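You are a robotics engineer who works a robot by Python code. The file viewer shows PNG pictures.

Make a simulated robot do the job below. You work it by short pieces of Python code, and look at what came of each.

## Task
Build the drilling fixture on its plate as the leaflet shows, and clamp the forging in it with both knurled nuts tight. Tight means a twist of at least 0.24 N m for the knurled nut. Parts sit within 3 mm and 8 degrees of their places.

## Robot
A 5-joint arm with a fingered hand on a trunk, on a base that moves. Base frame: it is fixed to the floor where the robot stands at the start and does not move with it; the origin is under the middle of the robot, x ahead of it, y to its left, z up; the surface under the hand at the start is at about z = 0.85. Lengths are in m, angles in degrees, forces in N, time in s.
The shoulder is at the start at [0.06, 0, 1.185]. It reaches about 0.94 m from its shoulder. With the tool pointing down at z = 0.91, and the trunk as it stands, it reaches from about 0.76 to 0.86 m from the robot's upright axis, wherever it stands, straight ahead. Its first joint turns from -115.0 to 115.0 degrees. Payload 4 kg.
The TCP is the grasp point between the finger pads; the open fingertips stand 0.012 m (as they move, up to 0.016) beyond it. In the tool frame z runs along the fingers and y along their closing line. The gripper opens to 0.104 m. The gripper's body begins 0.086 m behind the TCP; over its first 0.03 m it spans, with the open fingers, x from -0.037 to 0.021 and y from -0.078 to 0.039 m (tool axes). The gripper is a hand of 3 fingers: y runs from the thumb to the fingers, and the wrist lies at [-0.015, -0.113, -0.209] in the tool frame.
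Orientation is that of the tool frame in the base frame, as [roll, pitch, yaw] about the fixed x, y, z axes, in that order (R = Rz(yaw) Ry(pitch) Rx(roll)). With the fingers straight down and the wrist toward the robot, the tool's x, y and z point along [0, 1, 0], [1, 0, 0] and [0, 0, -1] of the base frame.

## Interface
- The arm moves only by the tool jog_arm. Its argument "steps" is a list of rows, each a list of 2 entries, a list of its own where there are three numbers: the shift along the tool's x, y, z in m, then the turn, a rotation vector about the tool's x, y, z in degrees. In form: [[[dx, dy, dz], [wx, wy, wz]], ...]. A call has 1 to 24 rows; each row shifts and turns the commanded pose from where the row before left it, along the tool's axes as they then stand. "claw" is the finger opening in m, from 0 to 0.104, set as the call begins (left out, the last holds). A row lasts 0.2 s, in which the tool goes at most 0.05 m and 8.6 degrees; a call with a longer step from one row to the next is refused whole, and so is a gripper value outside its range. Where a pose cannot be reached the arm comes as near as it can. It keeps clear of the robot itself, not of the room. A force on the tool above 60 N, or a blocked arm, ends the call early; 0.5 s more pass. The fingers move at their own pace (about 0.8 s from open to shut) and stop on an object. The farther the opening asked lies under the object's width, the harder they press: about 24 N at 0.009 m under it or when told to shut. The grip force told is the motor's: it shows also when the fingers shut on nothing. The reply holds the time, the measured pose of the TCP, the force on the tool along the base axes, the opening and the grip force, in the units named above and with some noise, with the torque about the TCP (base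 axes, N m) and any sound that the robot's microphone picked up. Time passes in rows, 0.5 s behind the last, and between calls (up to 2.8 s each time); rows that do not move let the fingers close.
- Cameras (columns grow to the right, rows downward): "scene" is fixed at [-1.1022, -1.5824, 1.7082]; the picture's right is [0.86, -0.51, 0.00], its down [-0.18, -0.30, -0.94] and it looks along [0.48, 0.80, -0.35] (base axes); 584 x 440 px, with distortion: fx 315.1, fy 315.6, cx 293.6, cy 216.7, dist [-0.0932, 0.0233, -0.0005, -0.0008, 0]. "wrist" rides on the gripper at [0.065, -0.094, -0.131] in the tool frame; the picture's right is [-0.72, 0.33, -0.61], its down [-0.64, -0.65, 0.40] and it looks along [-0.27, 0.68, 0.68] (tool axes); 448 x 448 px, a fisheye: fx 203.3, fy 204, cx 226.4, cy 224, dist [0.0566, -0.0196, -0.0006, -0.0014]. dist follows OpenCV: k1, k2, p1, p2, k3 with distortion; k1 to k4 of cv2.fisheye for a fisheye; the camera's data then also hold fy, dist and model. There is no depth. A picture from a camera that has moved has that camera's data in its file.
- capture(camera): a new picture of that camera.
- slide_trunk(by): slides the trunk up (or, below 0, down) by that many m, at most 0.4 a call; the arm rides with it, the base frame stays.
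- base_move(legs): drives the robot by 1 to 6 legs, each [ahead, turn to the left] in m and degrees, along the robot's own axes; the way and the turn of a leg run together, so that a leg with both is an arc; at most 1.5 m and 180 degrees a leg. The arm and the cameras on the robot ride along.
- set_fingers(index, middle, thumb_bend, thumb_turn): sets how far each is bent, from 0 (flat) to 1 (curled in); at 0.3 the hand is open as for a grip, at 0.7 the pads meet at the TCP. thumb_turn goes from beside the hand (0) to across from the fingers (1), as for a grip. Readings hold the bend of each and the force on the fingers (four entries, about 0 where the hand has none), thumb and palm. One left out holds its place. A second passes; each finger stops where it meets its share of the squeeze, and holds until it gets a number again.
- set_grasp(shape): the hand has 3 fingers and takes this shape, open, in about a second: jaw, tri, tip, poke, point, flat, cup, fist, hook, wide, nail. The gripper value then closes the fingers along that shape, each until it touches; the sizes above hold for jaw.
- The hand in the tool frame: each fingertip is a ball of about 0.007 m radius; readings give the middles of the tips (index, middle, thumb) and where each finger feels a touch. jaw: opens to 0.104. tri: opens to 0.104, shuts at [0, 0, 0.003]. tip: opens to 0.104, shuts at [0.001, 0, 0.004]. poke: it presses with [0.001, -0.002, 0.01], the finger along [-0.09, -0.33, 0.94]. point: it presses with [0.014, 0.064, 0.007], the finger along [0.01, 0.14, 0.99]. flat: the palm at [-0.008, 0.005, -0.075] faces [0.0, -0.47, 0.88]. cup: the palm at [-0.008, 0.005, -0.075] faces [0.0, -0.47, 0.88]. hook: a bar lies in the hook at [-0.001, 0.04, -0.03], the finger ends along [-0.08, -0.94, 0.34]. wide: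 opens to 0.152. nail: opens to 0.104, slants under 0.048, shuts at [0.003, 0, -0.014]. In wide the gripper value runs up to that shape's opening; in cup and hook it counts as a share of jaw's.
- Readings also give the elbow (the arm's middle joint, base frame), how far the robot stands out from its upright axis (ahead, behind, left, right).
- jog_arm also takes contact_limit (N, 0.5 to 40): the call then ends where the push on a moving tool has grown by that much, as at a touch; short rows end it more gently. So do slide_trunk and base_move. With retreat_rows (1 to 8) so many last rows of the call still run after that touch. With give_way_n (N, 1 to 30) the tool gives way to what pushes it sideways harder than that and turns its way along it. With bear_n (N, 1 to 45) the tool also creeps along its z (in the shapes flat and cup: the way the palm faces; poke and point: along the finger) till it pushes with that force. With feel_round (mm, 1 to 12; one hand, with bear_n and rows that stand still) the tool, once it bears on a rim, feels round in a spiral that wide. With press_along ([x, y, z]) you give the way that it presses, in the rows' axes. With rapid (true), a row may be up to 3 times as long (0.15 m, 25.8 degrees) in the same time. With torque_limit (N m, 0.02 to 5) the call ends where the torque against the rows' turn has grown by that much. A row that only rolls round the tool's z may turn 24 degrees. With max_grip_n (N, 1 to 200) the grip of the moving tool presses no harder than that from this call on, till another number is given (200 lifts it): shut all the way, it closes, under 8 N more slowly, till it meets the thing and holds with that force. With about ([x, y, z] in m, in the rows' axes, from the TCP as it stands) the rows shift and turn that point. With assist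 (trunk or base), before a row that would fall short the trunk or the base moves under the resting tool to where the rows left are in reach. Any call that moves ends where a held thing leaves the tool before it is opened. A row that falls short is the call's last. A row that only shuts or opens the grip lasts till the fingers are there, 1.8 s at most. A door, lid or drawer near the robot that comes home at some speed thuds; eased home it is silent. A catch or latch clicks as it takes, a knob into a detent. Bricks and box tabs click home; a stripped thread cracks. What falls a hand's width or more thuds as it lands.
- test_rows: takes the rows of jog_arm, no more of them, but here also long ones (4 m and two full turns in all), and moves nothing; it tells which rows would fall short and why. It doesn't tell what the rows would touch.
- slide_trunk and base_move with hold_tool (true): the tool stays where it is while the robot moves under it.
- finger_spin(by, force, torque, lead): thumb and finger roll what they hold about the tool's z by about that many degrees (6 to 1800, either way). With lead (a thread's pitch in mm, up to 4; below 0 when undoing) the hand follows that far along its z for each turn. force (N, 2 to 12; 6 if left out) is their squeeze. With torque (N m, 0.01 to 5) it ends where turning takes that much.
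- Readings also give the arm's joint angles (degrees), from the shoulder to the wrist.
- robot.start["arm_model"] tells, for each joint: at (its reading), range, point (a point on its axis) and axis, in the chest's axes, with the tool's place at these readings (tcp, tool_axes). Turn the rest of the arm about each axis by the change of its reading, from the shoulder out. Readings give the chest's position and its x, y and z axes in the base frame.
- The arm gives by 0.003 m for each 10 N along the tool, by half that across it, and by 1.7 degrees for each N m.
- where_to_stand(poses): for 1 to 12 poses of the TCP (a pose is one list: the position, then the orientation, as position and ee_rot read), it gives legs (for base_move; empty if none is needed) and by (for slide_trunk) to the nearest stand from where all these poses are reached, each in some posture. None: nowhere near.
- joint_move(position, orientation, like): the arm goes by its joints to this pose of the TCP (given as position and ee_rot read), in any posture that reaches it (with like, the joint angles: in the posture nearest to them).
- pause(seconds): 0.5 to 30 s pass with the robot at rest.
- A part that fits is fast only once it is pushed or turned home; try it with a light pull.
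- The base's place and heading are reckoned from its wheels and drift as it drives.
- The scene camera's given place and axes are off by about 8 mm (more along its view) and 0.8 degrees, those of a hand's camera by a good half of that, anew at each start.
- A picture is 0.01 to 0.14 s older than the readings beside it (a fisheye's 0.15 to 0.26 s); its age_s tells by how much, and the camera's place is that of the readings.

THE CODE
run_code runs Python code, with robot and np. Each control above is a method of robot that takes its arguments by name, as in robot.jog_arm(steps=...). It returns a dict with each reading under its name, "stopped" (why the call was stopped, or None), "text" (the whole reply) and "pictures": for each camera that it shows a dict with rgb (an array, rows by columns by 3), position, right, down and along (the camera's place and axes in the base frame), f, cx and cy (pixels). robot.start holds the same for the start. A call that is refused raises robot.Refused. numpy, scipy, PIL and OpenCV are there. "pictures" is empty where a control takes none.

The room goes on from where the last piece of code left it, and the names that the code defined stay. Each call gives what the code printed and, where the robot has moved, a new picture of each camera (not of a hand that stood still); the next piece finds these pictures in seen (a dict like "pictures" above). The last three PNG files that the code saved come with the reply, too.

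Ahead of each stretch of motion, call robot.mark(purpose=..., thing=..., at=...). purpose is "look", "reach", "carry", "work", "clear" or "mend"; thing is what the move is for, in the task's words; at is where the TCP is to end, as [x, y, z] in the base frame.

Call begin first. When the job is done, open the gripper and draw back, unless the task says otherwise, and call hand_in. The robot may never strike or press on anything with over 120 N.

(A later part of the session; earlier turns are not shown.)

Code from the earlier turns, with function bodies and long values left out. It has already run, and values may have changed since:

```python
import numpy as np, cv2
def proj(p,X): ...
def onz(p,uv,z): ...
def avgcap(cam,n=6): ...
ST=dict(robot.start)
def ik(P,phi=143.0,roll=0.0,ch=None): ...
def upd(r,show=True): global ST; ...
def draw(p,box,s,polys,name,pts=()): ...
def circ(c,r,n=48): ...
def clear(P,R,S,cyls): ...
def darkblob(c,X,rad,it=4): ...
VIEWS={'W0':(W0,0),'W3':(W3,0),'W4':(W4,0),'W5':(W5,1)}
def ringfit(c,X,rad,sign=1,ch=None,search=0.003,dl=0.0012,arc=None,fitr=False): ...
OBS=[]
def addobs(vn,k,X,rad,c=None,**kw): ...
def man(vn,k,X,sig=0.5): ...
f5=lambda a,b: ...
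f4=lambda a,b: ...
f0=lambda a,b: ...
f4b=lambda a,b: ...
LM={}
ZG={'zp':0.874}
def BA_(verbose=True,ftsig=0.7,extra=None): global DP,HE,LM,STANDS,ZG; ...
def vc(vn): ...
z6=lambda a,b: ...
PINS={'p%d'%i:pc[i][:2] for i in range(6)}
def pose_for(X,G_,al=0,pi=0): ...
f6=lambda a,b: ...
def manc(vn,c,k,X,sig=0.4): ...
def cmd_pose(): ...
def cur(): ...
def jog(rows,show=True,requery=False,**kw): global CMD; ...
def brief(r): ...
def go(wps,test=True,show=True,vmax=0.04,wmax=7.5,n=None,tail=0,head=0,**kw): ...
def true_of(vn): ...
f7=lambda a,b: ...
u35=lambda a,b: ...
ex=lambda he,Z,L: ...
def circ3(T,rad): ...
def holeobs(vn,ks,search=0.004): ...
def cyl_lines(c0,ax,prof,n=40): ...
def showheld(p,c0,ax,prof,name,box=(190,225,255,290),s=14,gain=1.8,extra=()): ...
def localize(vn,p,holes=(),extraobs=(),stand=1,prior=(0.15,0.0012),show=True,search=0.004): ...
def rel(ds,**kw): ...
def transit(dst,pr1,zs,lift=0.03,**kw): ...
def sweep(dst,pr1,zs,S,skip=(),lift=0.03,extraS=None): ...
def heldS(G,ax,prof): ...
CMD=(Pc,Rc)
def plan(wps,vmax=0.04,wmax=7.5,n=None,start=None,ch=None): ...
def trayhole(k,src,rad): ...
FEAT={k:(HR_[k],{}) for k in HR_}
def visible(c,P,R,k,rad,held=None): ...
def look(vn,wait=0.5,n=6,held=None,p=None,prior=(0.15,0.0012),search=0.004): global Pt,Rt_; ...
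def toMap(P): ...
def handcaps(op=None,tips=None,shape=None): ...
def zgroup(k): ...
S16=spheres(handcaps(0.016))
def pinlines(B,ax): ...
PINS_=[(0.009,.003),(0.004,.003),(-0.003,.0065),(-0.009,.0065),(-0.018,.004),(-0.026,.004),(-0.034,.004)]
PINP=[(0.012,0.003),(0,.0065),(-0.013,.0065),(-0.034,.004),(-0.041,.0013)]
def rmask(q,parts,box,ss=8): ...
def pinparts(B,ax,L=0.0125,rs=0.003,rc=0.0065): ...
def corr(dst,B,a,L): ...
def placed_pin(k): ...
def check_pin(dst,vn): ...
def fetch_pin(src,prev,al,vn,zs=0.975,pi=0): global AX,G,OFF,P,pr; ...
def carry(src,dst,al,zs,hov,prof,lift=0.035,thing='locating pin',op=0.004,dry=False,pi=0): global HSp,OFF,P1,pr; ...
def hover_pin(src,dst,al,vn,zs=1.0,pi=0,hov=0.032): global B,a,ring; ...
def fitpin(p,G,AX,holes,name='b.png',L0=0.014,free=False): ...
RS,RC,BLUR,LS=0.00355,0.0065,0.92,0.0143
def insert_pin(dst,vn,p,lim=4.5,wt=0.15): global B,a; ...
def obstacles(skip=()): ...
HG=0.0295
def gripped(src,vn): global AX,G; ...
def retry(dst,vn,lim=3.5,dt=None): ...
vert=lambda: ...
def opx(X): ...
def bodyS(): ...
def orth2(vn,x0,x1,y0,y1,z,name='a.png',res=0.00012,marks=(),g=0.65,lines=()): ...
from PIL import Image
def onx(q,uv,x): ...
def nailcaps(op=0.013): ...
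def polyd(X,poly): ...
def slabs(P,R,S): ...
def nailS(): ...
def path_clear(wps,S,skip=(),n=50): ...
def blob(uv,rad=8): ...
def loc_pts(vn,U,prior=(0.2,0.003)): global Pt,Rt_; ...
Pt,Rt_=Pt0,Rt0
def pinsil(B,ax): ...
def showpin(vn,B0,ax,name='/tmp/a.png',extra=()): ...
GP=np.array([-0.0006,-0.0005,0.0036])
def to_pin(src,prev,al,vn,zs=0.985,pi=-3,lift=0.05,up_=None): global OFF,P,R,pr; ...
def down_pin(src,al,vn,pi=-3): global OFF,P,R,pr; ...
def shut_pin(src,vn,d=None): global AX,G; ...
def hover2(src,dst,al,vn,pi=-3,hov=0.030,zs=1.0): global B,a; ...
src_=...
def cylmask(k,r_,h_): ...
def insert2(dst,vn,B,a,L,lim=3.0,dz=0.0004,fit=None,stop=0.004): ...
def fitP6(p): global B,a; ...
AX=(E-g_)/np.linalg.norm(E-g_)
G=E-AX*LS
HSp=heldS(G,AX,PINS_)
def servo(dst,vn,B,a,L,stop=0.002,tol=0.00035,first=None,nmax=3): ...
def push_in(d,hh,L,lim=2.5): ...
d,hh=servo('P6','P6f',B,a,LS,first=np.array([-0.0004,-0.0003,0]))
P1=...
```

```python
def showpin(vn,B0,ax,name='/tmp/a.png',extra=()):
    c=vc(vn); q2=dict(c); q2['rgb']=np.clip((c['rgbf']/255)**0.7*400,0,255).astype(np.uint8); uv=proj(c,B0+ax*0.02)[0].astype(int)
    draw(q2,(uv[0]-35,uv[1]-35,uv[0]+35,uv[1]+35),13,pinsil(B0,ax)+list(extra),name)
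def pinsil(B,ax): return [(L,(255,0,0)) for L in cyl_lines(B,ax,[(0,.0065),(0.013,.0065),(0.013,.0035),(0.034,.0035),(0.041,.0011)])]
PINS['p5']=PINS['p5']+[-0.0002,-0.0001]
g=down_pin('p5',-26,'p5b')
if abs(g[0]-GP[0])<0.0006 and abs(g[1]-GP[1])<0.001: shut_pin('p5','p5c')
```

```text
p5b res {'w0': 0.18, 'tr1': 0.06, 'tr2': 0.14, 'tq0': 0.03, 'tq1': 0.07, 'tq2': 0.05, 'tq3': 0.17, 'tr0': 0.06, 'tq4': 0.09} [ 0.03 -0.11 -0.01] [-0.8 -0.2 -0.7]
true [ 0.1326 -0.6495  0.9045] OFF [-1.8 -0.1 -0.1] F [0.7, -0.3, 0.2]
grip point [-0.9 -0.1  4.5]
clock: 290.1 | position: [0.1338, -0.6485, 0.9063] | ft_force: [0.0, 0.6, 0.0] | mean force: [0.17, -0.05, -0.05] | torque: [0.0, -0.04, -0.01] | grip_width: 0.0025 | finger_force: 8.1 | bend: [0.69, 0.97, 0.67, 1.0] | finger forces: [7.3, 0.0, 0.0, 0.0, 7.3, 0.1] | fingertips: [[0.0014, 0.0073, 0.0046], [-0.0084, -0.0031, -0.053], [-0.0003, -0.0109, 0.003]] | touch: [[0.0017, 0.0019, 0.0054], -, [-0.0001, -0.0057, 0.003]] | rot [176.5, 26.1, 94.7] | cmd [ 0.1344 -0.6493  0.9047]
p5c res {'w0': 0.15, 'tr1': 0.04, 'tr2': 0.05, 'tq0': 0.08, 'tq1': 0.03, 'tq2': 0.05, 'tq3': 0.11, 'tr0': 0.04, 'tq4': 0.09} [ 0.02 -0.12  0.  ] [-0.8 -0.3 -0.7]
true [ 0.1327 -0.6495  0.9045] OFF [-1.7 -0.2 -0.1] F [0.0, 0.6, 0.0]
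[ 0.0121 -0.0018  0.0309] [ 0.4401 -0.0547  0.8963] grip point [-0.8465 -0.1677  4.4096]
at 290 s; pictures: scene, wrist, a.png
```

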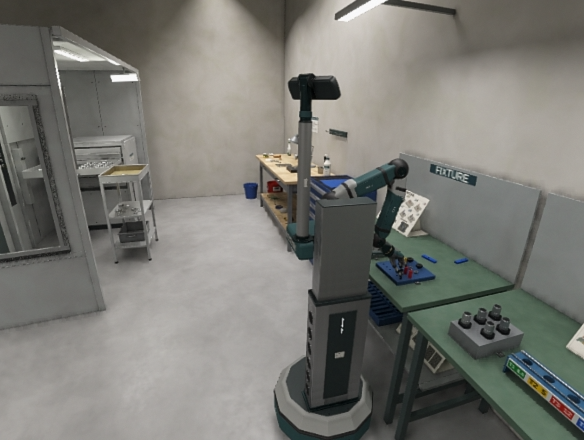

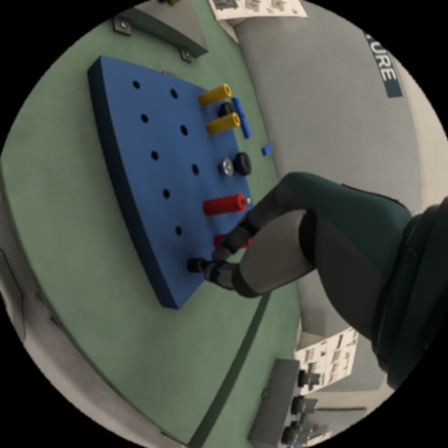

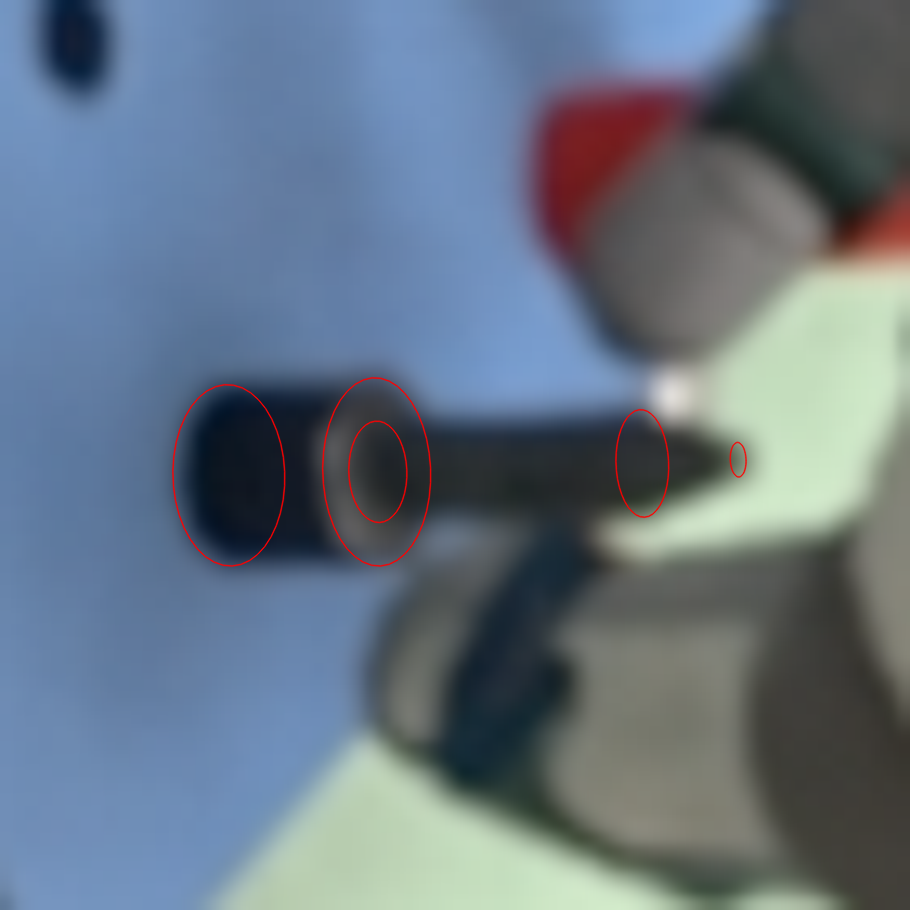

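```python
carry('p5','P2',-26,1.0,0.024,PINS_,pi=-3); trayhole('tq5','q5',0.0036)
p=look('P2a',held=HSp,n=14); print(ST['finger forces'],ST['touch'],ST['grip_width'])
showheld(p,G,AX,[(LS,0.0035)]+PINP[1:],'/tmp/a.png',box=(155,225,235,305),s=12,gain=1.6,extra=[((circ(LM['P2'],0.0035)-Pt)@Rt_,(255,0,0))]); corr('P2',G,AX,LS)
```

```text
sweep (np.float64(11.4), 'A', 59)
clock: 294.3 | position: [0.3331, -0.2293, 0.9325] | ft_force: [0.4, 0.5, -0.4] | torque: [0.02, 0.02, 0.03] | grip_width: 0.0028 | finger_force: 8.2 | bend: [0.69, 1.0, 0.67, 1.0] | finger forces: [7.2, 0.1, 0.0, 0.0, 7.2, 0.1] | fingertips: [[0.0012, 0.0068, 0.0041], [-0.0078, -0.0023, -0.0585], [0.0009, -0.0115, 0.0031]] | touch: [[0.0017, 0.0018, 0.0046], -, [0.0003, -0.0049, 0.0039]] | rot [176.8, 25.9, 143.2] | cmd [ 0.3333 -0.2301  0.9339]
P2a res {'P2': 0.25, 'RA': 0.11, 'RC': 0.1} [ 0.05 -0.04 -0.08] [-1.6 -0.5 -1.3]
true [ 0.3333 -0.2295  0.9316] OFF [-0.   0.6 -2.3] F [-0.3, 1.8, 0.1]
[7.3, 0.0, 0.0, 0.0, 7.2, 0.0] [[0.0007, 0.0014, 0.0043], None, [-0.0001, -0.0053, 0.0041]] 0.0028
end above plate 7.4 mm, shift [-0.1 -0.3]
at 295 s; pictures: scene, wrist, a.png
```

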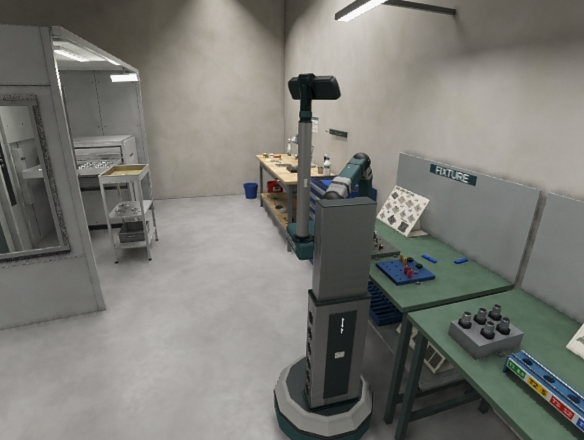

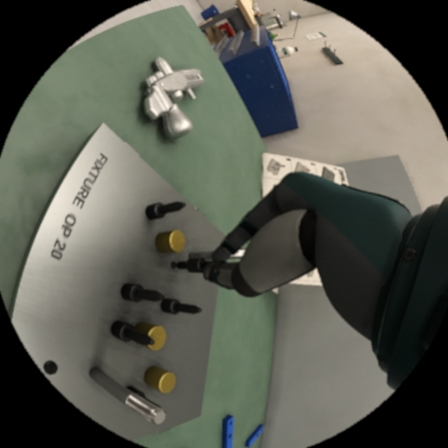

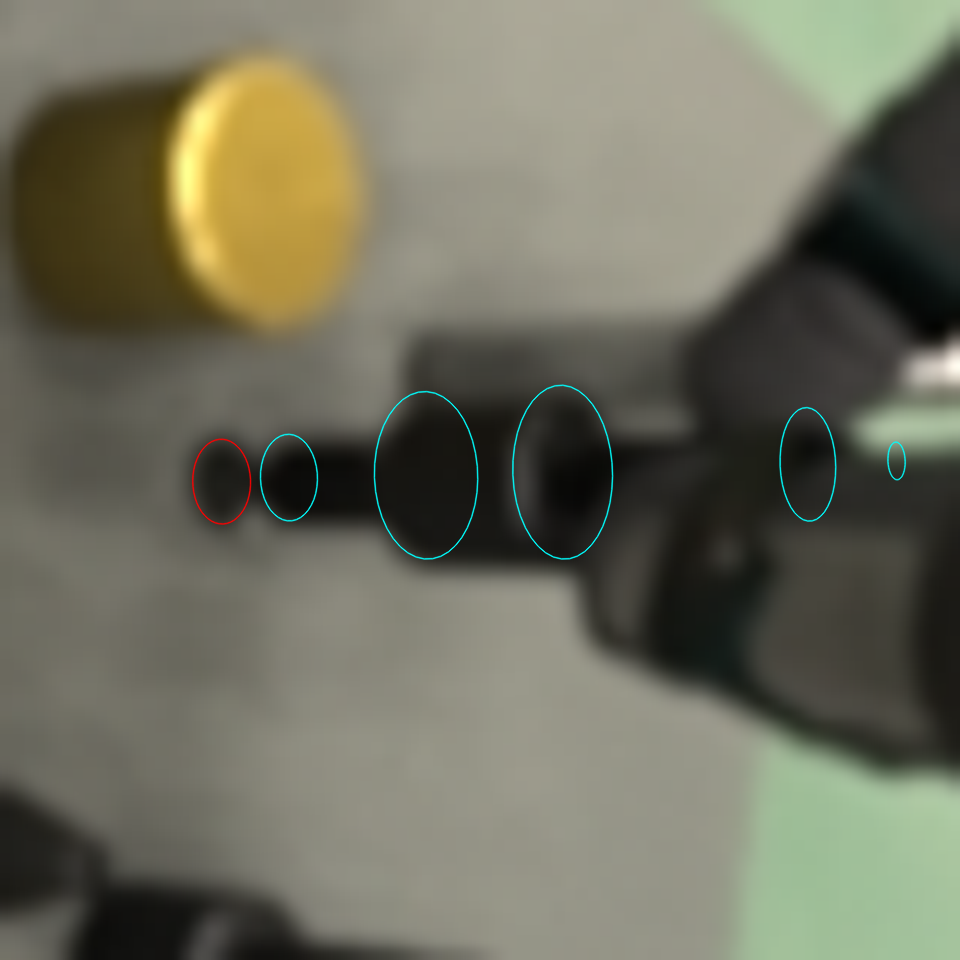

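```python
p=VIEWS['P2a'][0]
ex_=[('P2',0.0035,dict(arc=None)),('RA',0.0102,FEAT['RA'][1]),('RC',0.0102,FEAT['RC'][1]),('RB',0.0102,FEAT['RB'][1]),('HR',0.0044,{})]
Pt,Rt_=localize('P2a',p,(),ex_,stand=1,prior=(0.12,0.0015)); print(Pt,(Pt-CMD[0])*1e3); corr('P2',G,AX,LS)
c=vc('P2a'); q2=dict(c); q2['rgb']=np.clip((p['rgbf']/255)**0.7*330,0,255).astype(np.uint8)
pl=[]
for k in('P1','P3','P4','P5','P6'): pl+=pinsil(LM[k],[0,0,1])
pl+=[(circ(LM[k],0.0102),(0,255,255)) for k in('RA','RB','RC')]+[(circ(LM[k],0.01),(0,255,255)) for k in('A','B','C')]+[(circ(LM['HR'],0.0044),(0,255,255)),(circ(LM['P2'],0.0035),(0,255,255)),(circ(LM['SRt'],0.004),(0,255,255)),(circ(np.r_[LM['SRt'][:2],ZG['zp']],0.004),(0,255,255))]
draw(q2,(35,190,235,435),5,pl,'/tmp/a.png')
```

```text
P2a res {'P2': 0.38, 'RA': 0.03, 'RC': 0.15, 'RB': 0.66, 'HR': 0.21} [0.04 0.01 0.  ] [-1.7 -0.5 -1.3]
[ 0.3332 -0.2295  0.9315] [-0.129   0.6265 -2.3547]
end above plate 7.3 mm, shift [ 0.  -0.3]
at 295 s; pictures: a.png
```

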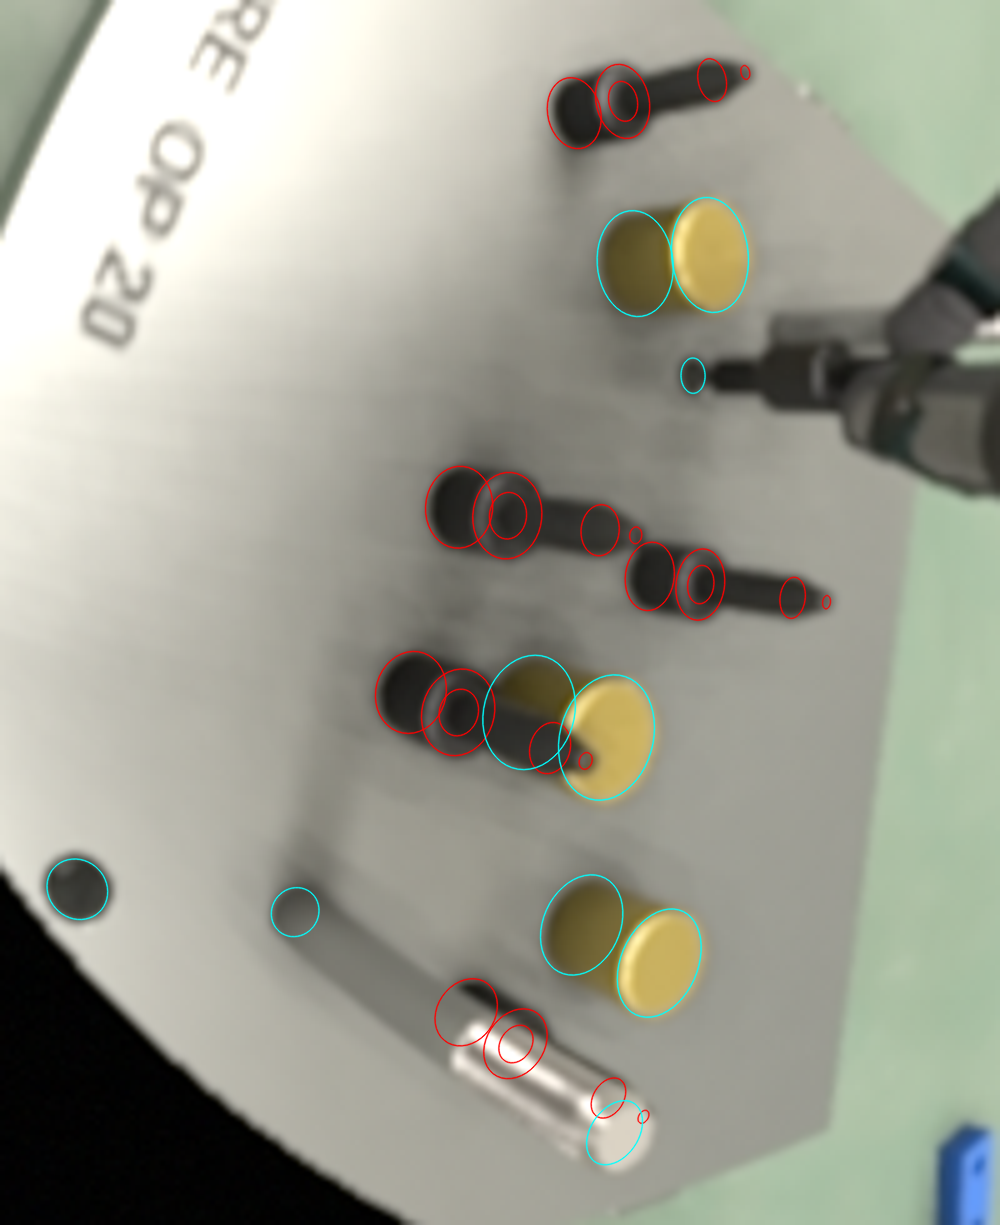

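```python
src2=src_.replace("B=G+np.array([x[0],x[1],0])*1e-3; a=E0+np.array([x[2],x[3],0])*1e-3-B;","e1=np.cross([0,1,0],AX); e1/=np.linalg.norm(e1); e2=np.cross(AX,e1); B=G+(e1*x[0]+e2*x[1])*1e-3; a=E0+(e1*x[2]+e2*x[3])*1e-3-B;")
assert src2!=src_; exec(src2)
B,a=fitpin(p,G,AX,['P2'],L0=LS,name='/tmp/b.png',masks=[cylmask('SLt',0.0052,0.068)]); d,hh=corr('P2',B,a,LS); print(Rt_@a, Rt_@(B-G)*1e3, 'view dir',(LM['P2']-c['position'])/np.linalg.norm(LM['P2']-c['position']))
print('hole by ray',(onz(c,[o for o in OBS if o[0]=='P2a' and o[1]=='P2'][0][2],ZG['zp'])[0]-LM['P2'])*1e3)
Y=np.array([onz(vc(o[0]),o[2],ZG['zp'])[0] for o in OBS if o[1]=='P2']); print(len(Y),(np.median(Y,0)-LM['P2'])*1e3)
```

```text
pin fit [-0.24 -0.63  0.98 -1.33] rms 2.32 end [19.24 -3.88 43.11]
end above plate 7.4 mm, shift [1.6 0.2]
[-0.1042  0.0066 -0.9946] [-0.1681 -0.6577  0.0034] view dir [ 0.7248  0.0641 -0.686 ]
hole by ray [-0.5313  0.0929  0.    ]
52 [-0.0126  0.0074  0.    ]
at 295 s; pictures: b.png
```

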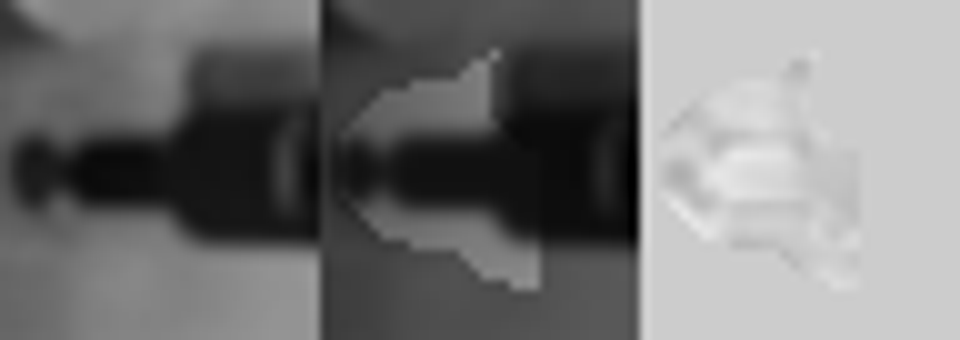

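```python
robot.mark(purpose='work',thing='locating pin',at=P1.tolist())
E=Pt+Rt_@(B+a*LS)+[0.001,0,0]; E=Rt_.T@(E-Pt); a=AX.copy(); B=E-a*LS
rel([[0.0005,0.0002,-0.002],[0.0004,0.0001,-0.0025],[0.0001,0,-0.0015]],show=False)
upd(robot.pause(seconds=0.5),False); p=avgcap('wrist',14)
ex2=[e for e in ex_ if e[0] in('RA','RC','HR')]
Pt,Rt_=localize('P2b',p,(),ex2,stand=1,prior=(0.1,0.0015)); print(Pt,(Pt-CMD[0])*1e3); d,hh=corr('P2',B,a,LS)
showheld(p,B,a,[(LS,0.0035)]+PINP[1:],'/tmp/a.png',box=(155,225,235,305),s=12,gain=1.6,extra=[((circ(LM['P2'],0.0035)-Pt)@Rt_,(255,0,0))]);
```

```text
P2b res {'RA': 0.13, 'RC': 0.18, 'HR': 0.11} [ 0.04  0.01 -0.02] [-1.1 -0.3 -0.6]
[ 0.3335 -0.2288  0.9263] [-0.837   1.0055 -1.5692]
end above plate 2.2 mm, shift [ 0.4 -0.5]
at 296 s; pictures: scene, wrist, a.png
```

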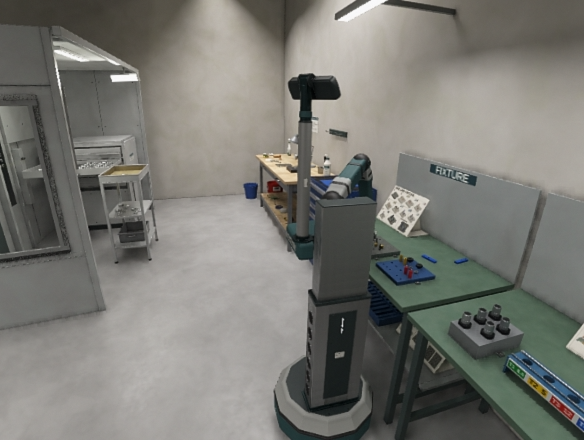

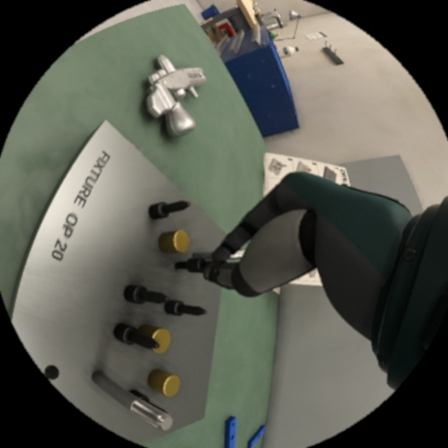

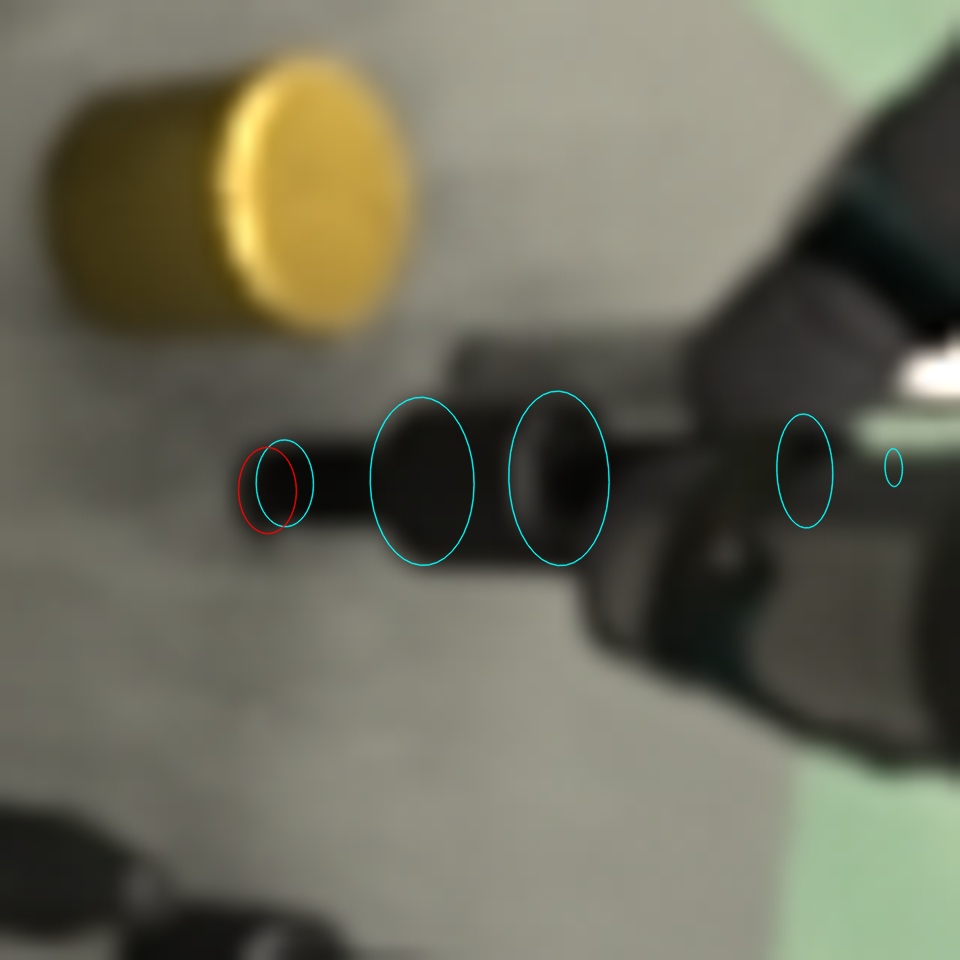

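```python
push_in(np.array([0.0005,-0.00035,0])/.7,hh+0.0005,LS,lim=2.2)
upd(robot.pause(seconds=0.5),False); p=avgcap('wrist',10)
Pt,Rt_=localize('P2c',p,(),ex2,stand=1,prior=(0.1,0.0015)); print(Pt,(Pt-CMD[0])*1e3,'shoulder above plate',(Pt+Rt_@B-LM['P2'])*1e3,ST['finger forces'],ST['touch'])
showheld(p,B,a,PINP[1:],'/tmp/a.png',box=(155,225,235,305),s=12,gain=1.6,extra=[((circ(LM['P2'],0.0035)-Pt)@Rt_,(255,0,0))]);
```

```text
clock: 297.5 | position: [0.3342, -0.2299, 0.9251] | ft_force: [-0.4, 0.0, 0.1] | torque: [0.02, 0.01, 0.02] | grip_width: 0.0028 | finger_force: 8.0 | bend: [0.68, 1.0, 0.67, 1.0] | finger forces: [8.2, 0.1, 0.0, 0.1, 8.1, 0.0] | fingertips: [[0.0012, 0.0068, 0.0041], [-0.0078, -0.0023, -0.0585], [0.0005, -0.0094, 0.0018]] | touch: [[0.0007, 0.002, 0.0037], -, [-0.0008, -0.0045, 0.0031]] | stopped in row 4: the force on the tool changed by as much as was asked; the commanded pose now lies on the row's line, as far along as the tool got | rot [176.8, 25.9, 143.2] | cmd [ 0.3343 -0.2298  0.926 ]
P2c res {'RA': 0.11, 'RC': 0.09, 'HR': 0.05} [ 0.04 -0.   -0.03] [-0.9 -1.6 -1.5]
[ 0.3334 -0.2297  0.9242] [-0.8418  0.1052 -1.8031] shoulder above plate [-0.237  -0.3295 14.3826] [8.2, 0.1, 0.0, 0.0, 8.1, 0.0] [[0.0004, 0.0014, 0.0038], None, [-0.0013, -0.0048, 0.0026]]
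at 298 s; pictures: scene, wrist, a.png
```

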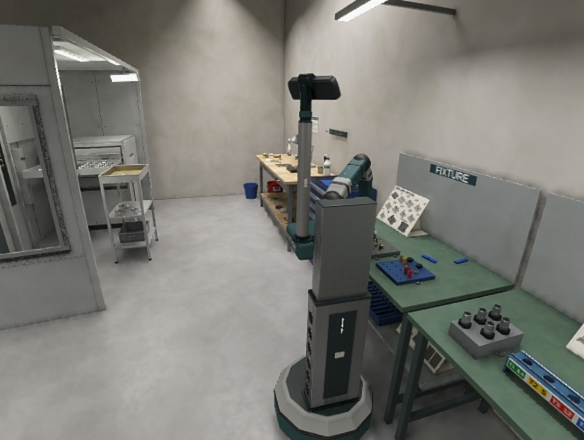

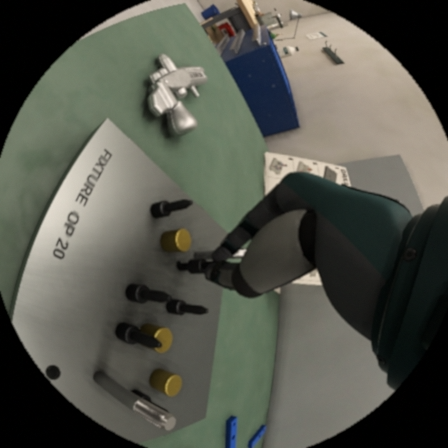

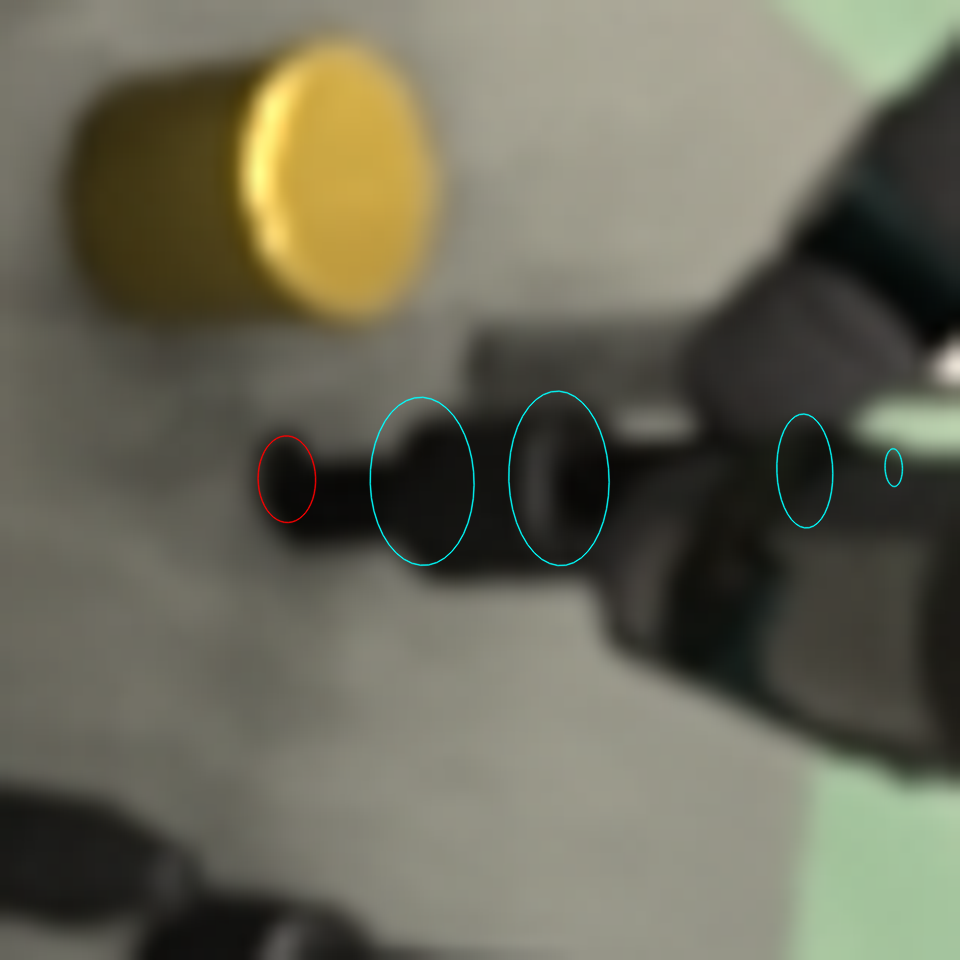

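```python
robot.mark(purpose='mend',thing='locating pin',at=P1.tolist())
rel([[0,0,0.002],[0,0.001,0.004],[0,0.001,0.004]],show=False)
upd(robot.pause(seconds=0.5),False); p=avgcap('wrist',14)
Pt,Rt_=localize('P2d',p,(),ex2+[ex_[0]],stand=1,prior=(0.1,0.0015)); print(Pt,(Pt-CMD[0])*1e3,ST['finger forces'],ST['touch'],ST['fingertips'])
B,a=fitpin(p,G,AX,['P2'],L0=LS,name='/tmp/b.png',masks=[cylmask('SLt',0.0052,0.068)]); d,hh=corr('P2',B,a,LS); print(Rt_@a, Rt_@(B-G)*1e3, Rt_@(B+a*LS-G-AX*LS)*1e3)
ims=[]
for vn in('p5c','P2a','P2c','P2d'):
    ims.append(showheld(VIEWS[vn][0],G,AX,[(LS,0.0035),(0,0.0065),(-0.013,0.0065)],'/tmp/a.png',box=(168,245,238,285),s=10,gain=2.8))
Image.fromarray(np.concatenate([np.concatenate(ims[:2],0),np.concatenate(ims[2:],0)],1)).save('/tmp/a.png')
```

```text
P2d res {'RA': 0.14, 'RC': 0.12, 'HR': 0.07, 'P2': 0.11} [ 0.05  0.   -0.02] [-0.7 -1.2 -0.5]
[ 0.333  -0.2283  0.9346] [-1.3061 -0.4593 -1.3788] [7.3, 0.0, 0.0, 0.0, 7.2, 0.1] [[-0.0009, 0.002, 0.0038], None, [0.0, -0.0047, 0.0032]] [[0.0012, 0.0068, 0.0041], [-0.0078, -0.0023, -0.0585], [-0.0005, -0.011, 0.0014]]
pin fit [-1.2  -1.36 -0.16 -2.56] rms 1.84 end [18.18 -5.11 43.54]
end above plate 10.5 mm, shift [1.6 0.6]
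[-0.1138 -0.028  -0.9931] [ 0.1993 -1.8041  0.0018] [-1.3347 -2.1802  0.1004]
at 300 s; pictures: scene, wrist, b.png, a.png
```

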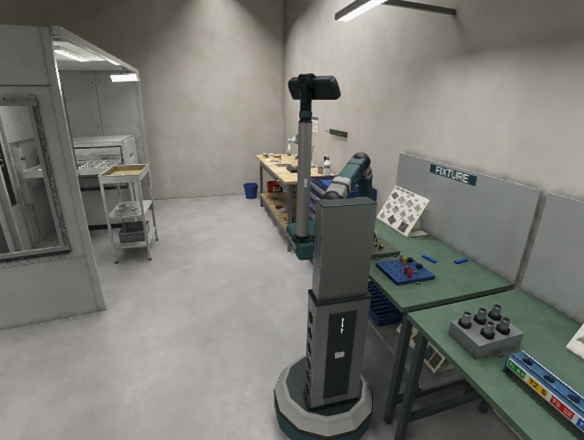

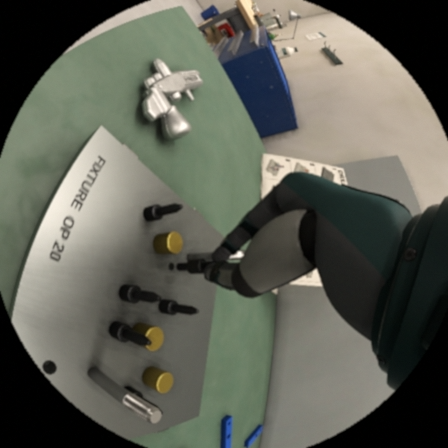

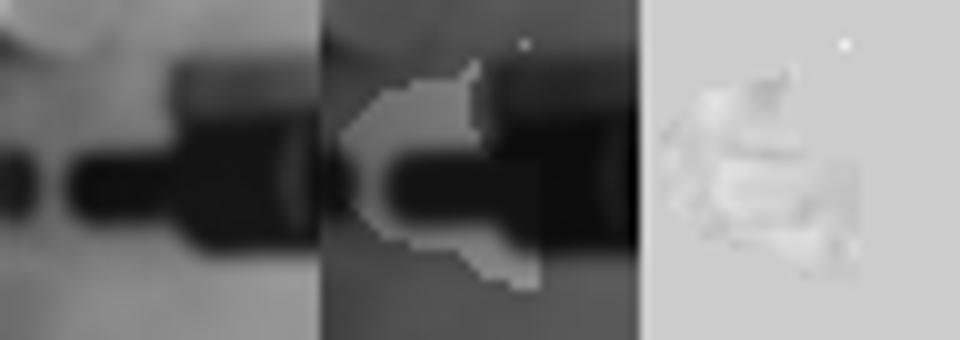

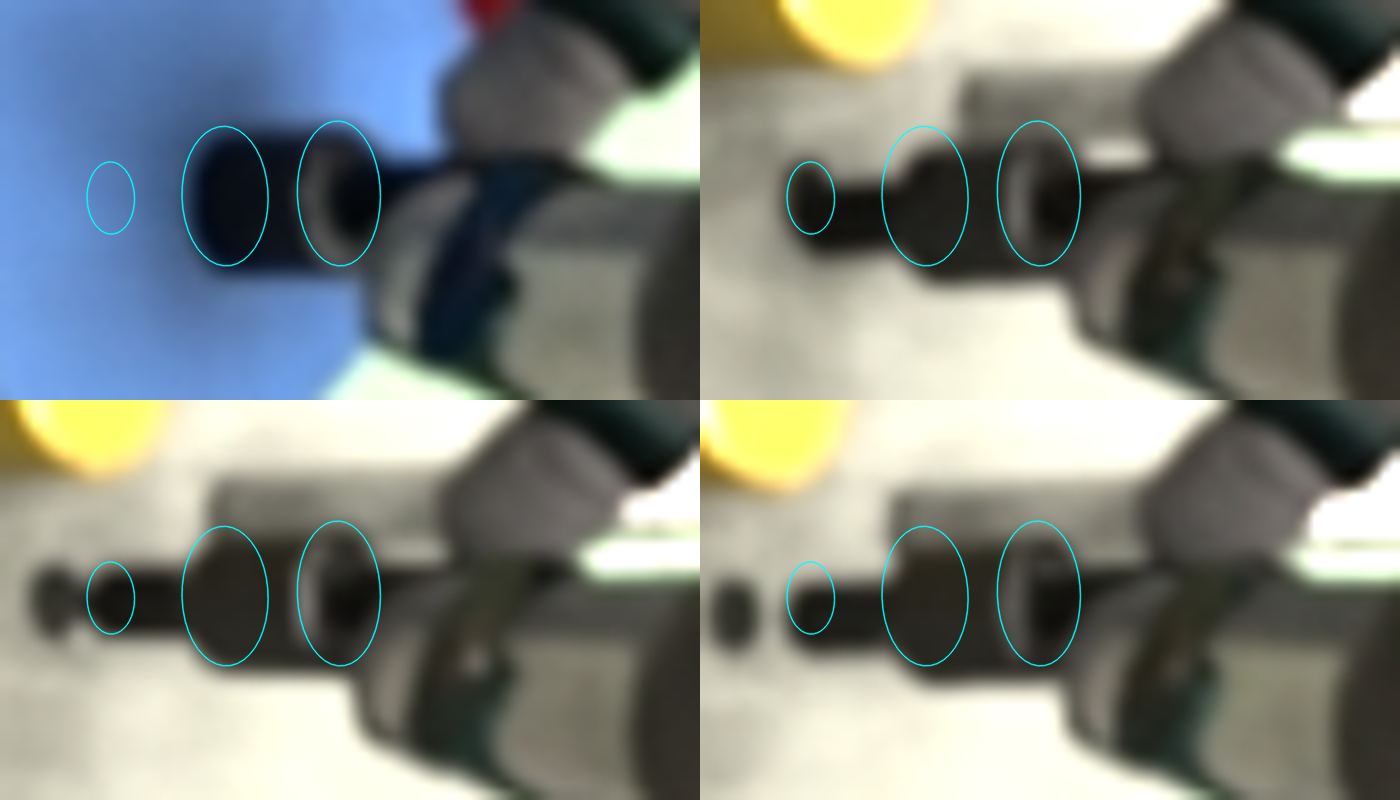

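```python
robot.mark(purpose='work',thing='locating pin',at=P1.tolist())
rows=[[0.0006,0.00015,-0.003],[0.00045,0.0001,-0.003],[0,0,-0.002]]+[[0,0,-0.0011]]*5+[[0,0,-0.002]]+[[0,0,-0.003]]*2+[[0,0,-0.002],[0,0,-0.0015],[0,0,-0.0015],[0,0,-0.0015]]
rel(rows,contact_limit=3.0)
upd(robot.pause(seconds=0.5),False); p=avgcap('wrist',10)
Pt,Rt_=localize('P2e',p,(),ex2,stand=1,prior=(0.1,0.0015)); print(Pt,(Pt-CMD[0])*1e3,'shoulder above plate',(Pt+Rt_@B-LM['P2'])*1e3,ST['finger forces'],ST['touch'])
showheld(p,B,a,PINP[1:],'/tmp/a.png',box=(155,225,235,305),s=12,gain=1.6,extra=[((circ(LM['P2'],0.0035)-Pt)@Rt_,(255,0,0))]);
```

```text
clock: 302.9 | position: [0.335, -0.2278, 0.9136] | ft_force: [-0.9, 0.6, -0.7] | torque: [-0.01, -0.01, -0.01] | grip_width: 0.0031 | finger_force: 8.4 | bend: [0.69, 1.0, 0.67, 1.0] | finger forces: [7.3, 0.0, 0.0, 0.1, 7.9, 0.1] | fingertips: [[0.0012, 0.0068, 0.0041], [-0.0078, -0.0023, -0.0585], [0.0008, -0.0115, 0.0026]] | touch: [[0.0007, 0.0019, 0.0037], -, [0.0002, -0.0053, 0.0042]] | stopped in row 14: the force on the tool changed by as much as was asked; the commanded pose now lies on the row's line, as far along as the tool got | rot [176.8, 25.8, 143.3] | cmd [ 0.335  -0.2274  0.913 ]
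P2e res {'RA': 0.14, 'RC': 1.04, 'HR': 0.17} [0.05 0.02 0.01] [-2.5  0.4 -0.1]
[ 0.3337 -0.2281  0.9124] [-1.3746 -0.7101 -0.6363] shoulder above plate [ 0.6421 -0.0199  2.4674] [7.4, 0.0, 0.0, 0.0, 8.0, 0.0] [[-0.0003, 0.0017, 0.0041], None, [0.0003, -0.0047, 0.0043]]
at 303 s; pictures: scene, wrist, a.png
```

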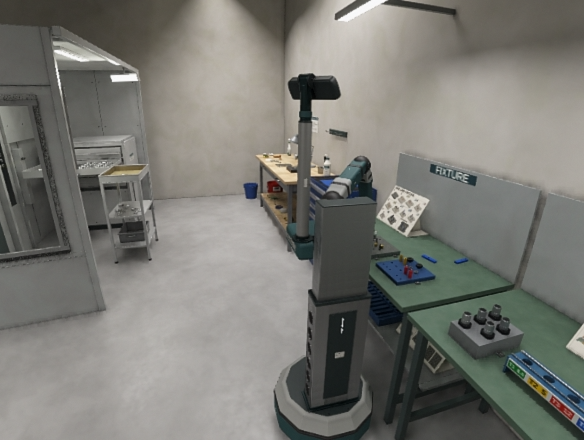

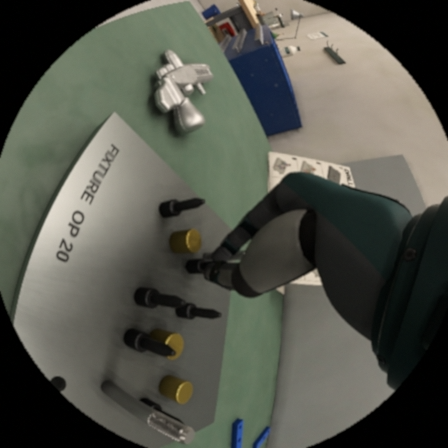

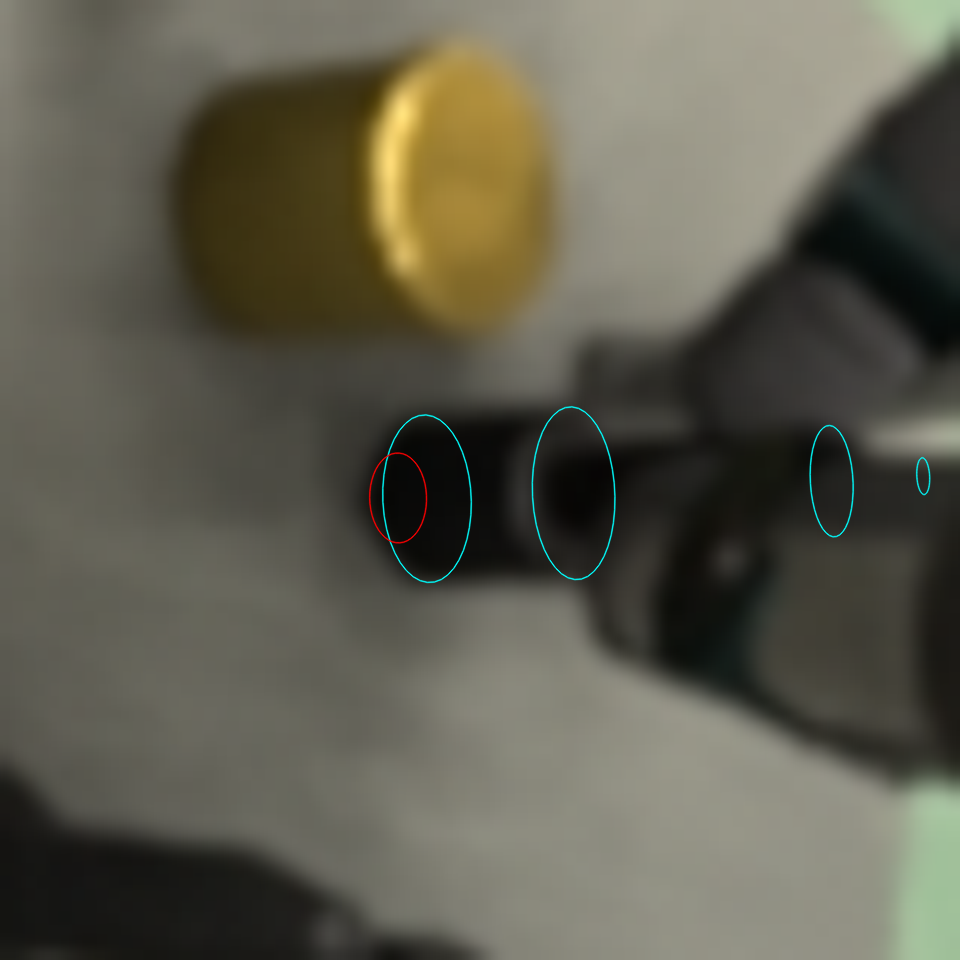

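```python
rel([[-0.0002,0,-0.001]]*4,contact_limit=4.5)
upd(robot.pause(seconds=0.5),False); p=avgcap('wrist',10)
Pt,Rt_=localize('P2f',p,(),ex2,stand=1,prior=(0.1,0.0015)); print(Pt,(Pt-CMD[0])*1e3,'shoulder above plate',(Pt+Rt_@B-LM['P2'])*1e3,ST['finger forces'],ST['touch'],ST['mean force'])
showpin('P2f',LM['P2'],np.array([0,0,1.]))
```

```text
clock: 304.4 | position: [0.334, -0.2265, 0.9103] | ft_force: [-0.3, -0.4, 3.0] | torque: [-0.04, -0.01, 0.02] | grip_width: 0.0031 | finger_force: 8.7 | bend: [0.69, 1.0, 0.67, 1.0] | finger forces: [7.1, 0.1, 0.1, 0.1, 8.0, 0.1] | fingertips: [[0.0012, 0.0068, 0.0041], [-0.0078, -0.0023, -0.0585], [0.0003, -0.0111, 0.0027]] | touch: [[0.0001, 0.0021, 0.004], -, [0.0001, -0.0047, 0.0033]] | rot [176.8, 25.8, 143.3] | cmd [ 0.3342 -0.2274  0.909 ]
P2f res {'RA': 0.25, 'RC': 1.05, 'HR': 0.17} [ 0.08  0.01 -0.03] [-0.9 -0.3 -0.2]
[ 0.3327 -0.2279  0.9104] [-1.5134 -0.5585  1.41  ] shoulder above plate [-0.253   0.1995  0.5097] [7.1, 0.0, 0.1, 0.1, 7.9, 0.1] [[-0.0002, 0.0022, 0.004], None, [0.0, -0.005, 0.0031]] [-0.18, -0.42, 1.27]
at 305 s; pictures: scene, wrist, a.png
```

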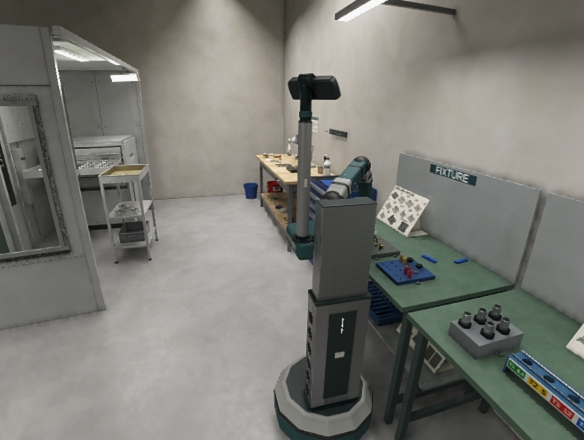

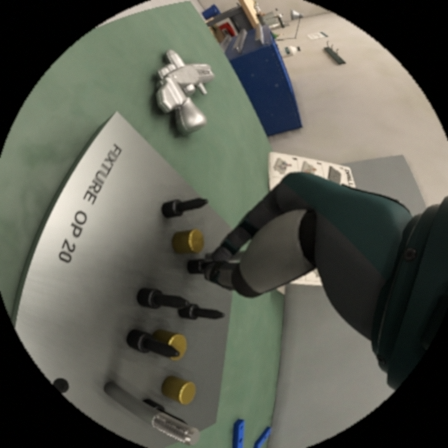

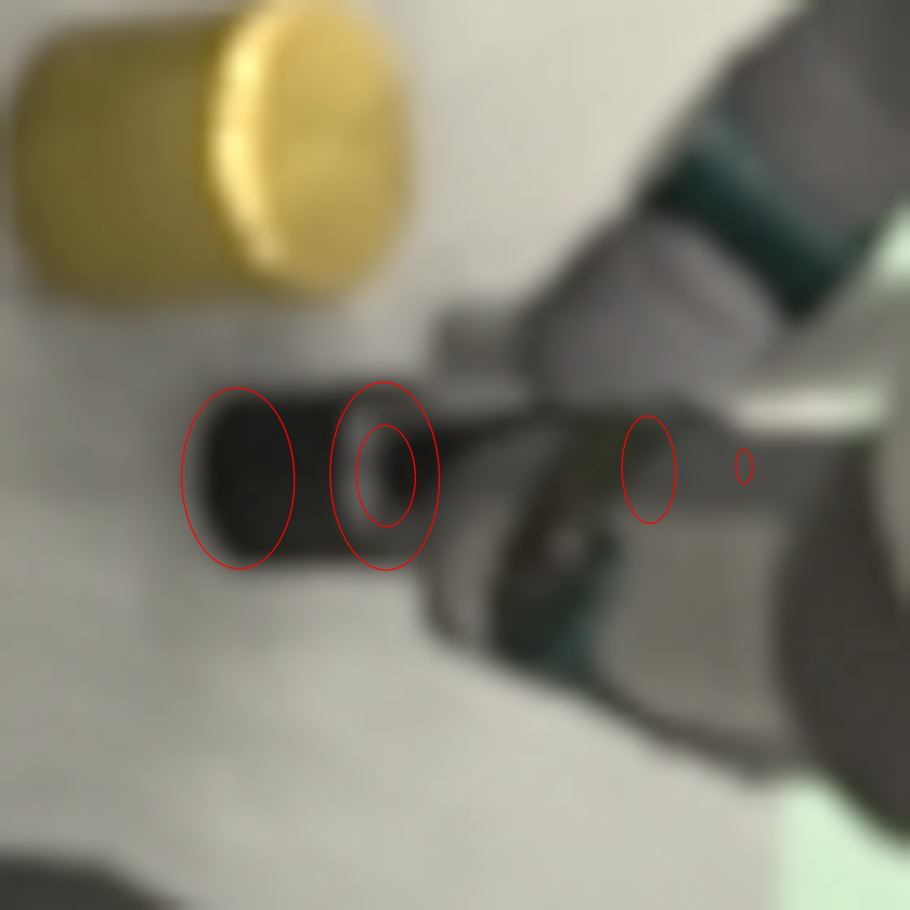

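```python
c=vc('L18'); pp=VIEWS['L18'][0]
def side(c,xy,name=None,w=0.03,z0=0.865,z1=0.935,res=0.0001,g=0.7,gain=360):
    d=np.r_[xy-c['position'][:2],0]; d/=np.linalg.norm(d); e=np.array([d[1],-d[0],0])
    ss=np.arange(-w,w,res); zs=np.arange(z1,z0,-res); S_,Z_=np.meshgrid(ss,zs); X=np.r_[xy,0]+S_.reshape(-1,1)*e+Z_.reshape(-1,1)*np.array([0,0,1.])
    uv=proj(c,X).astype(np.float32); im=cv2.remap(np.clip((c['rgbf']/255)**g*gain,0,255).astype(np.float32),uv[:,0].reshape(S_.shape),uv[:,1].reshape(S_.shape),cv2.INTER_CUBIC)
    im=np.ascontiguousarray(np.clip(im,0,255).astype(np.uint8))
    for z in np.arange(np.ceil(z0/0.005)*0.005,z1,0.005):
        r_=int(round((z1-z)/res)); cv2.line(im,(0,r_),(25,r_),(255,255,0),1); cv2.putText(im,'%.0f'%(z*1e3),(28,r_+4),0,0.4,(255,0,255),1)
    for s in np.arange(-0.025,0.026,0.005):
        if abs(s)<w: c_=int(round((s+w)/res)); cv2.line(im,(c_,0),(c_,25 if abs(s)>1e-6 else 60),(255,0,255),1)
    return im
Image.fromarray(np.concatenate([side(c,LM[k][:2],w=0.022) for k in('h0','s1','w0')],1)).save('/tmp/a.png')
Image.fromarray(np.concatenate([side(c,LM[k][:2],w=0.025) for k in('n0','n1')]+[side(c,LM['w1'][:2],w=0.02)],1)).save('/tmp/b.png')
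```

```text
at 305 s; pictures: a.png, b.png
```

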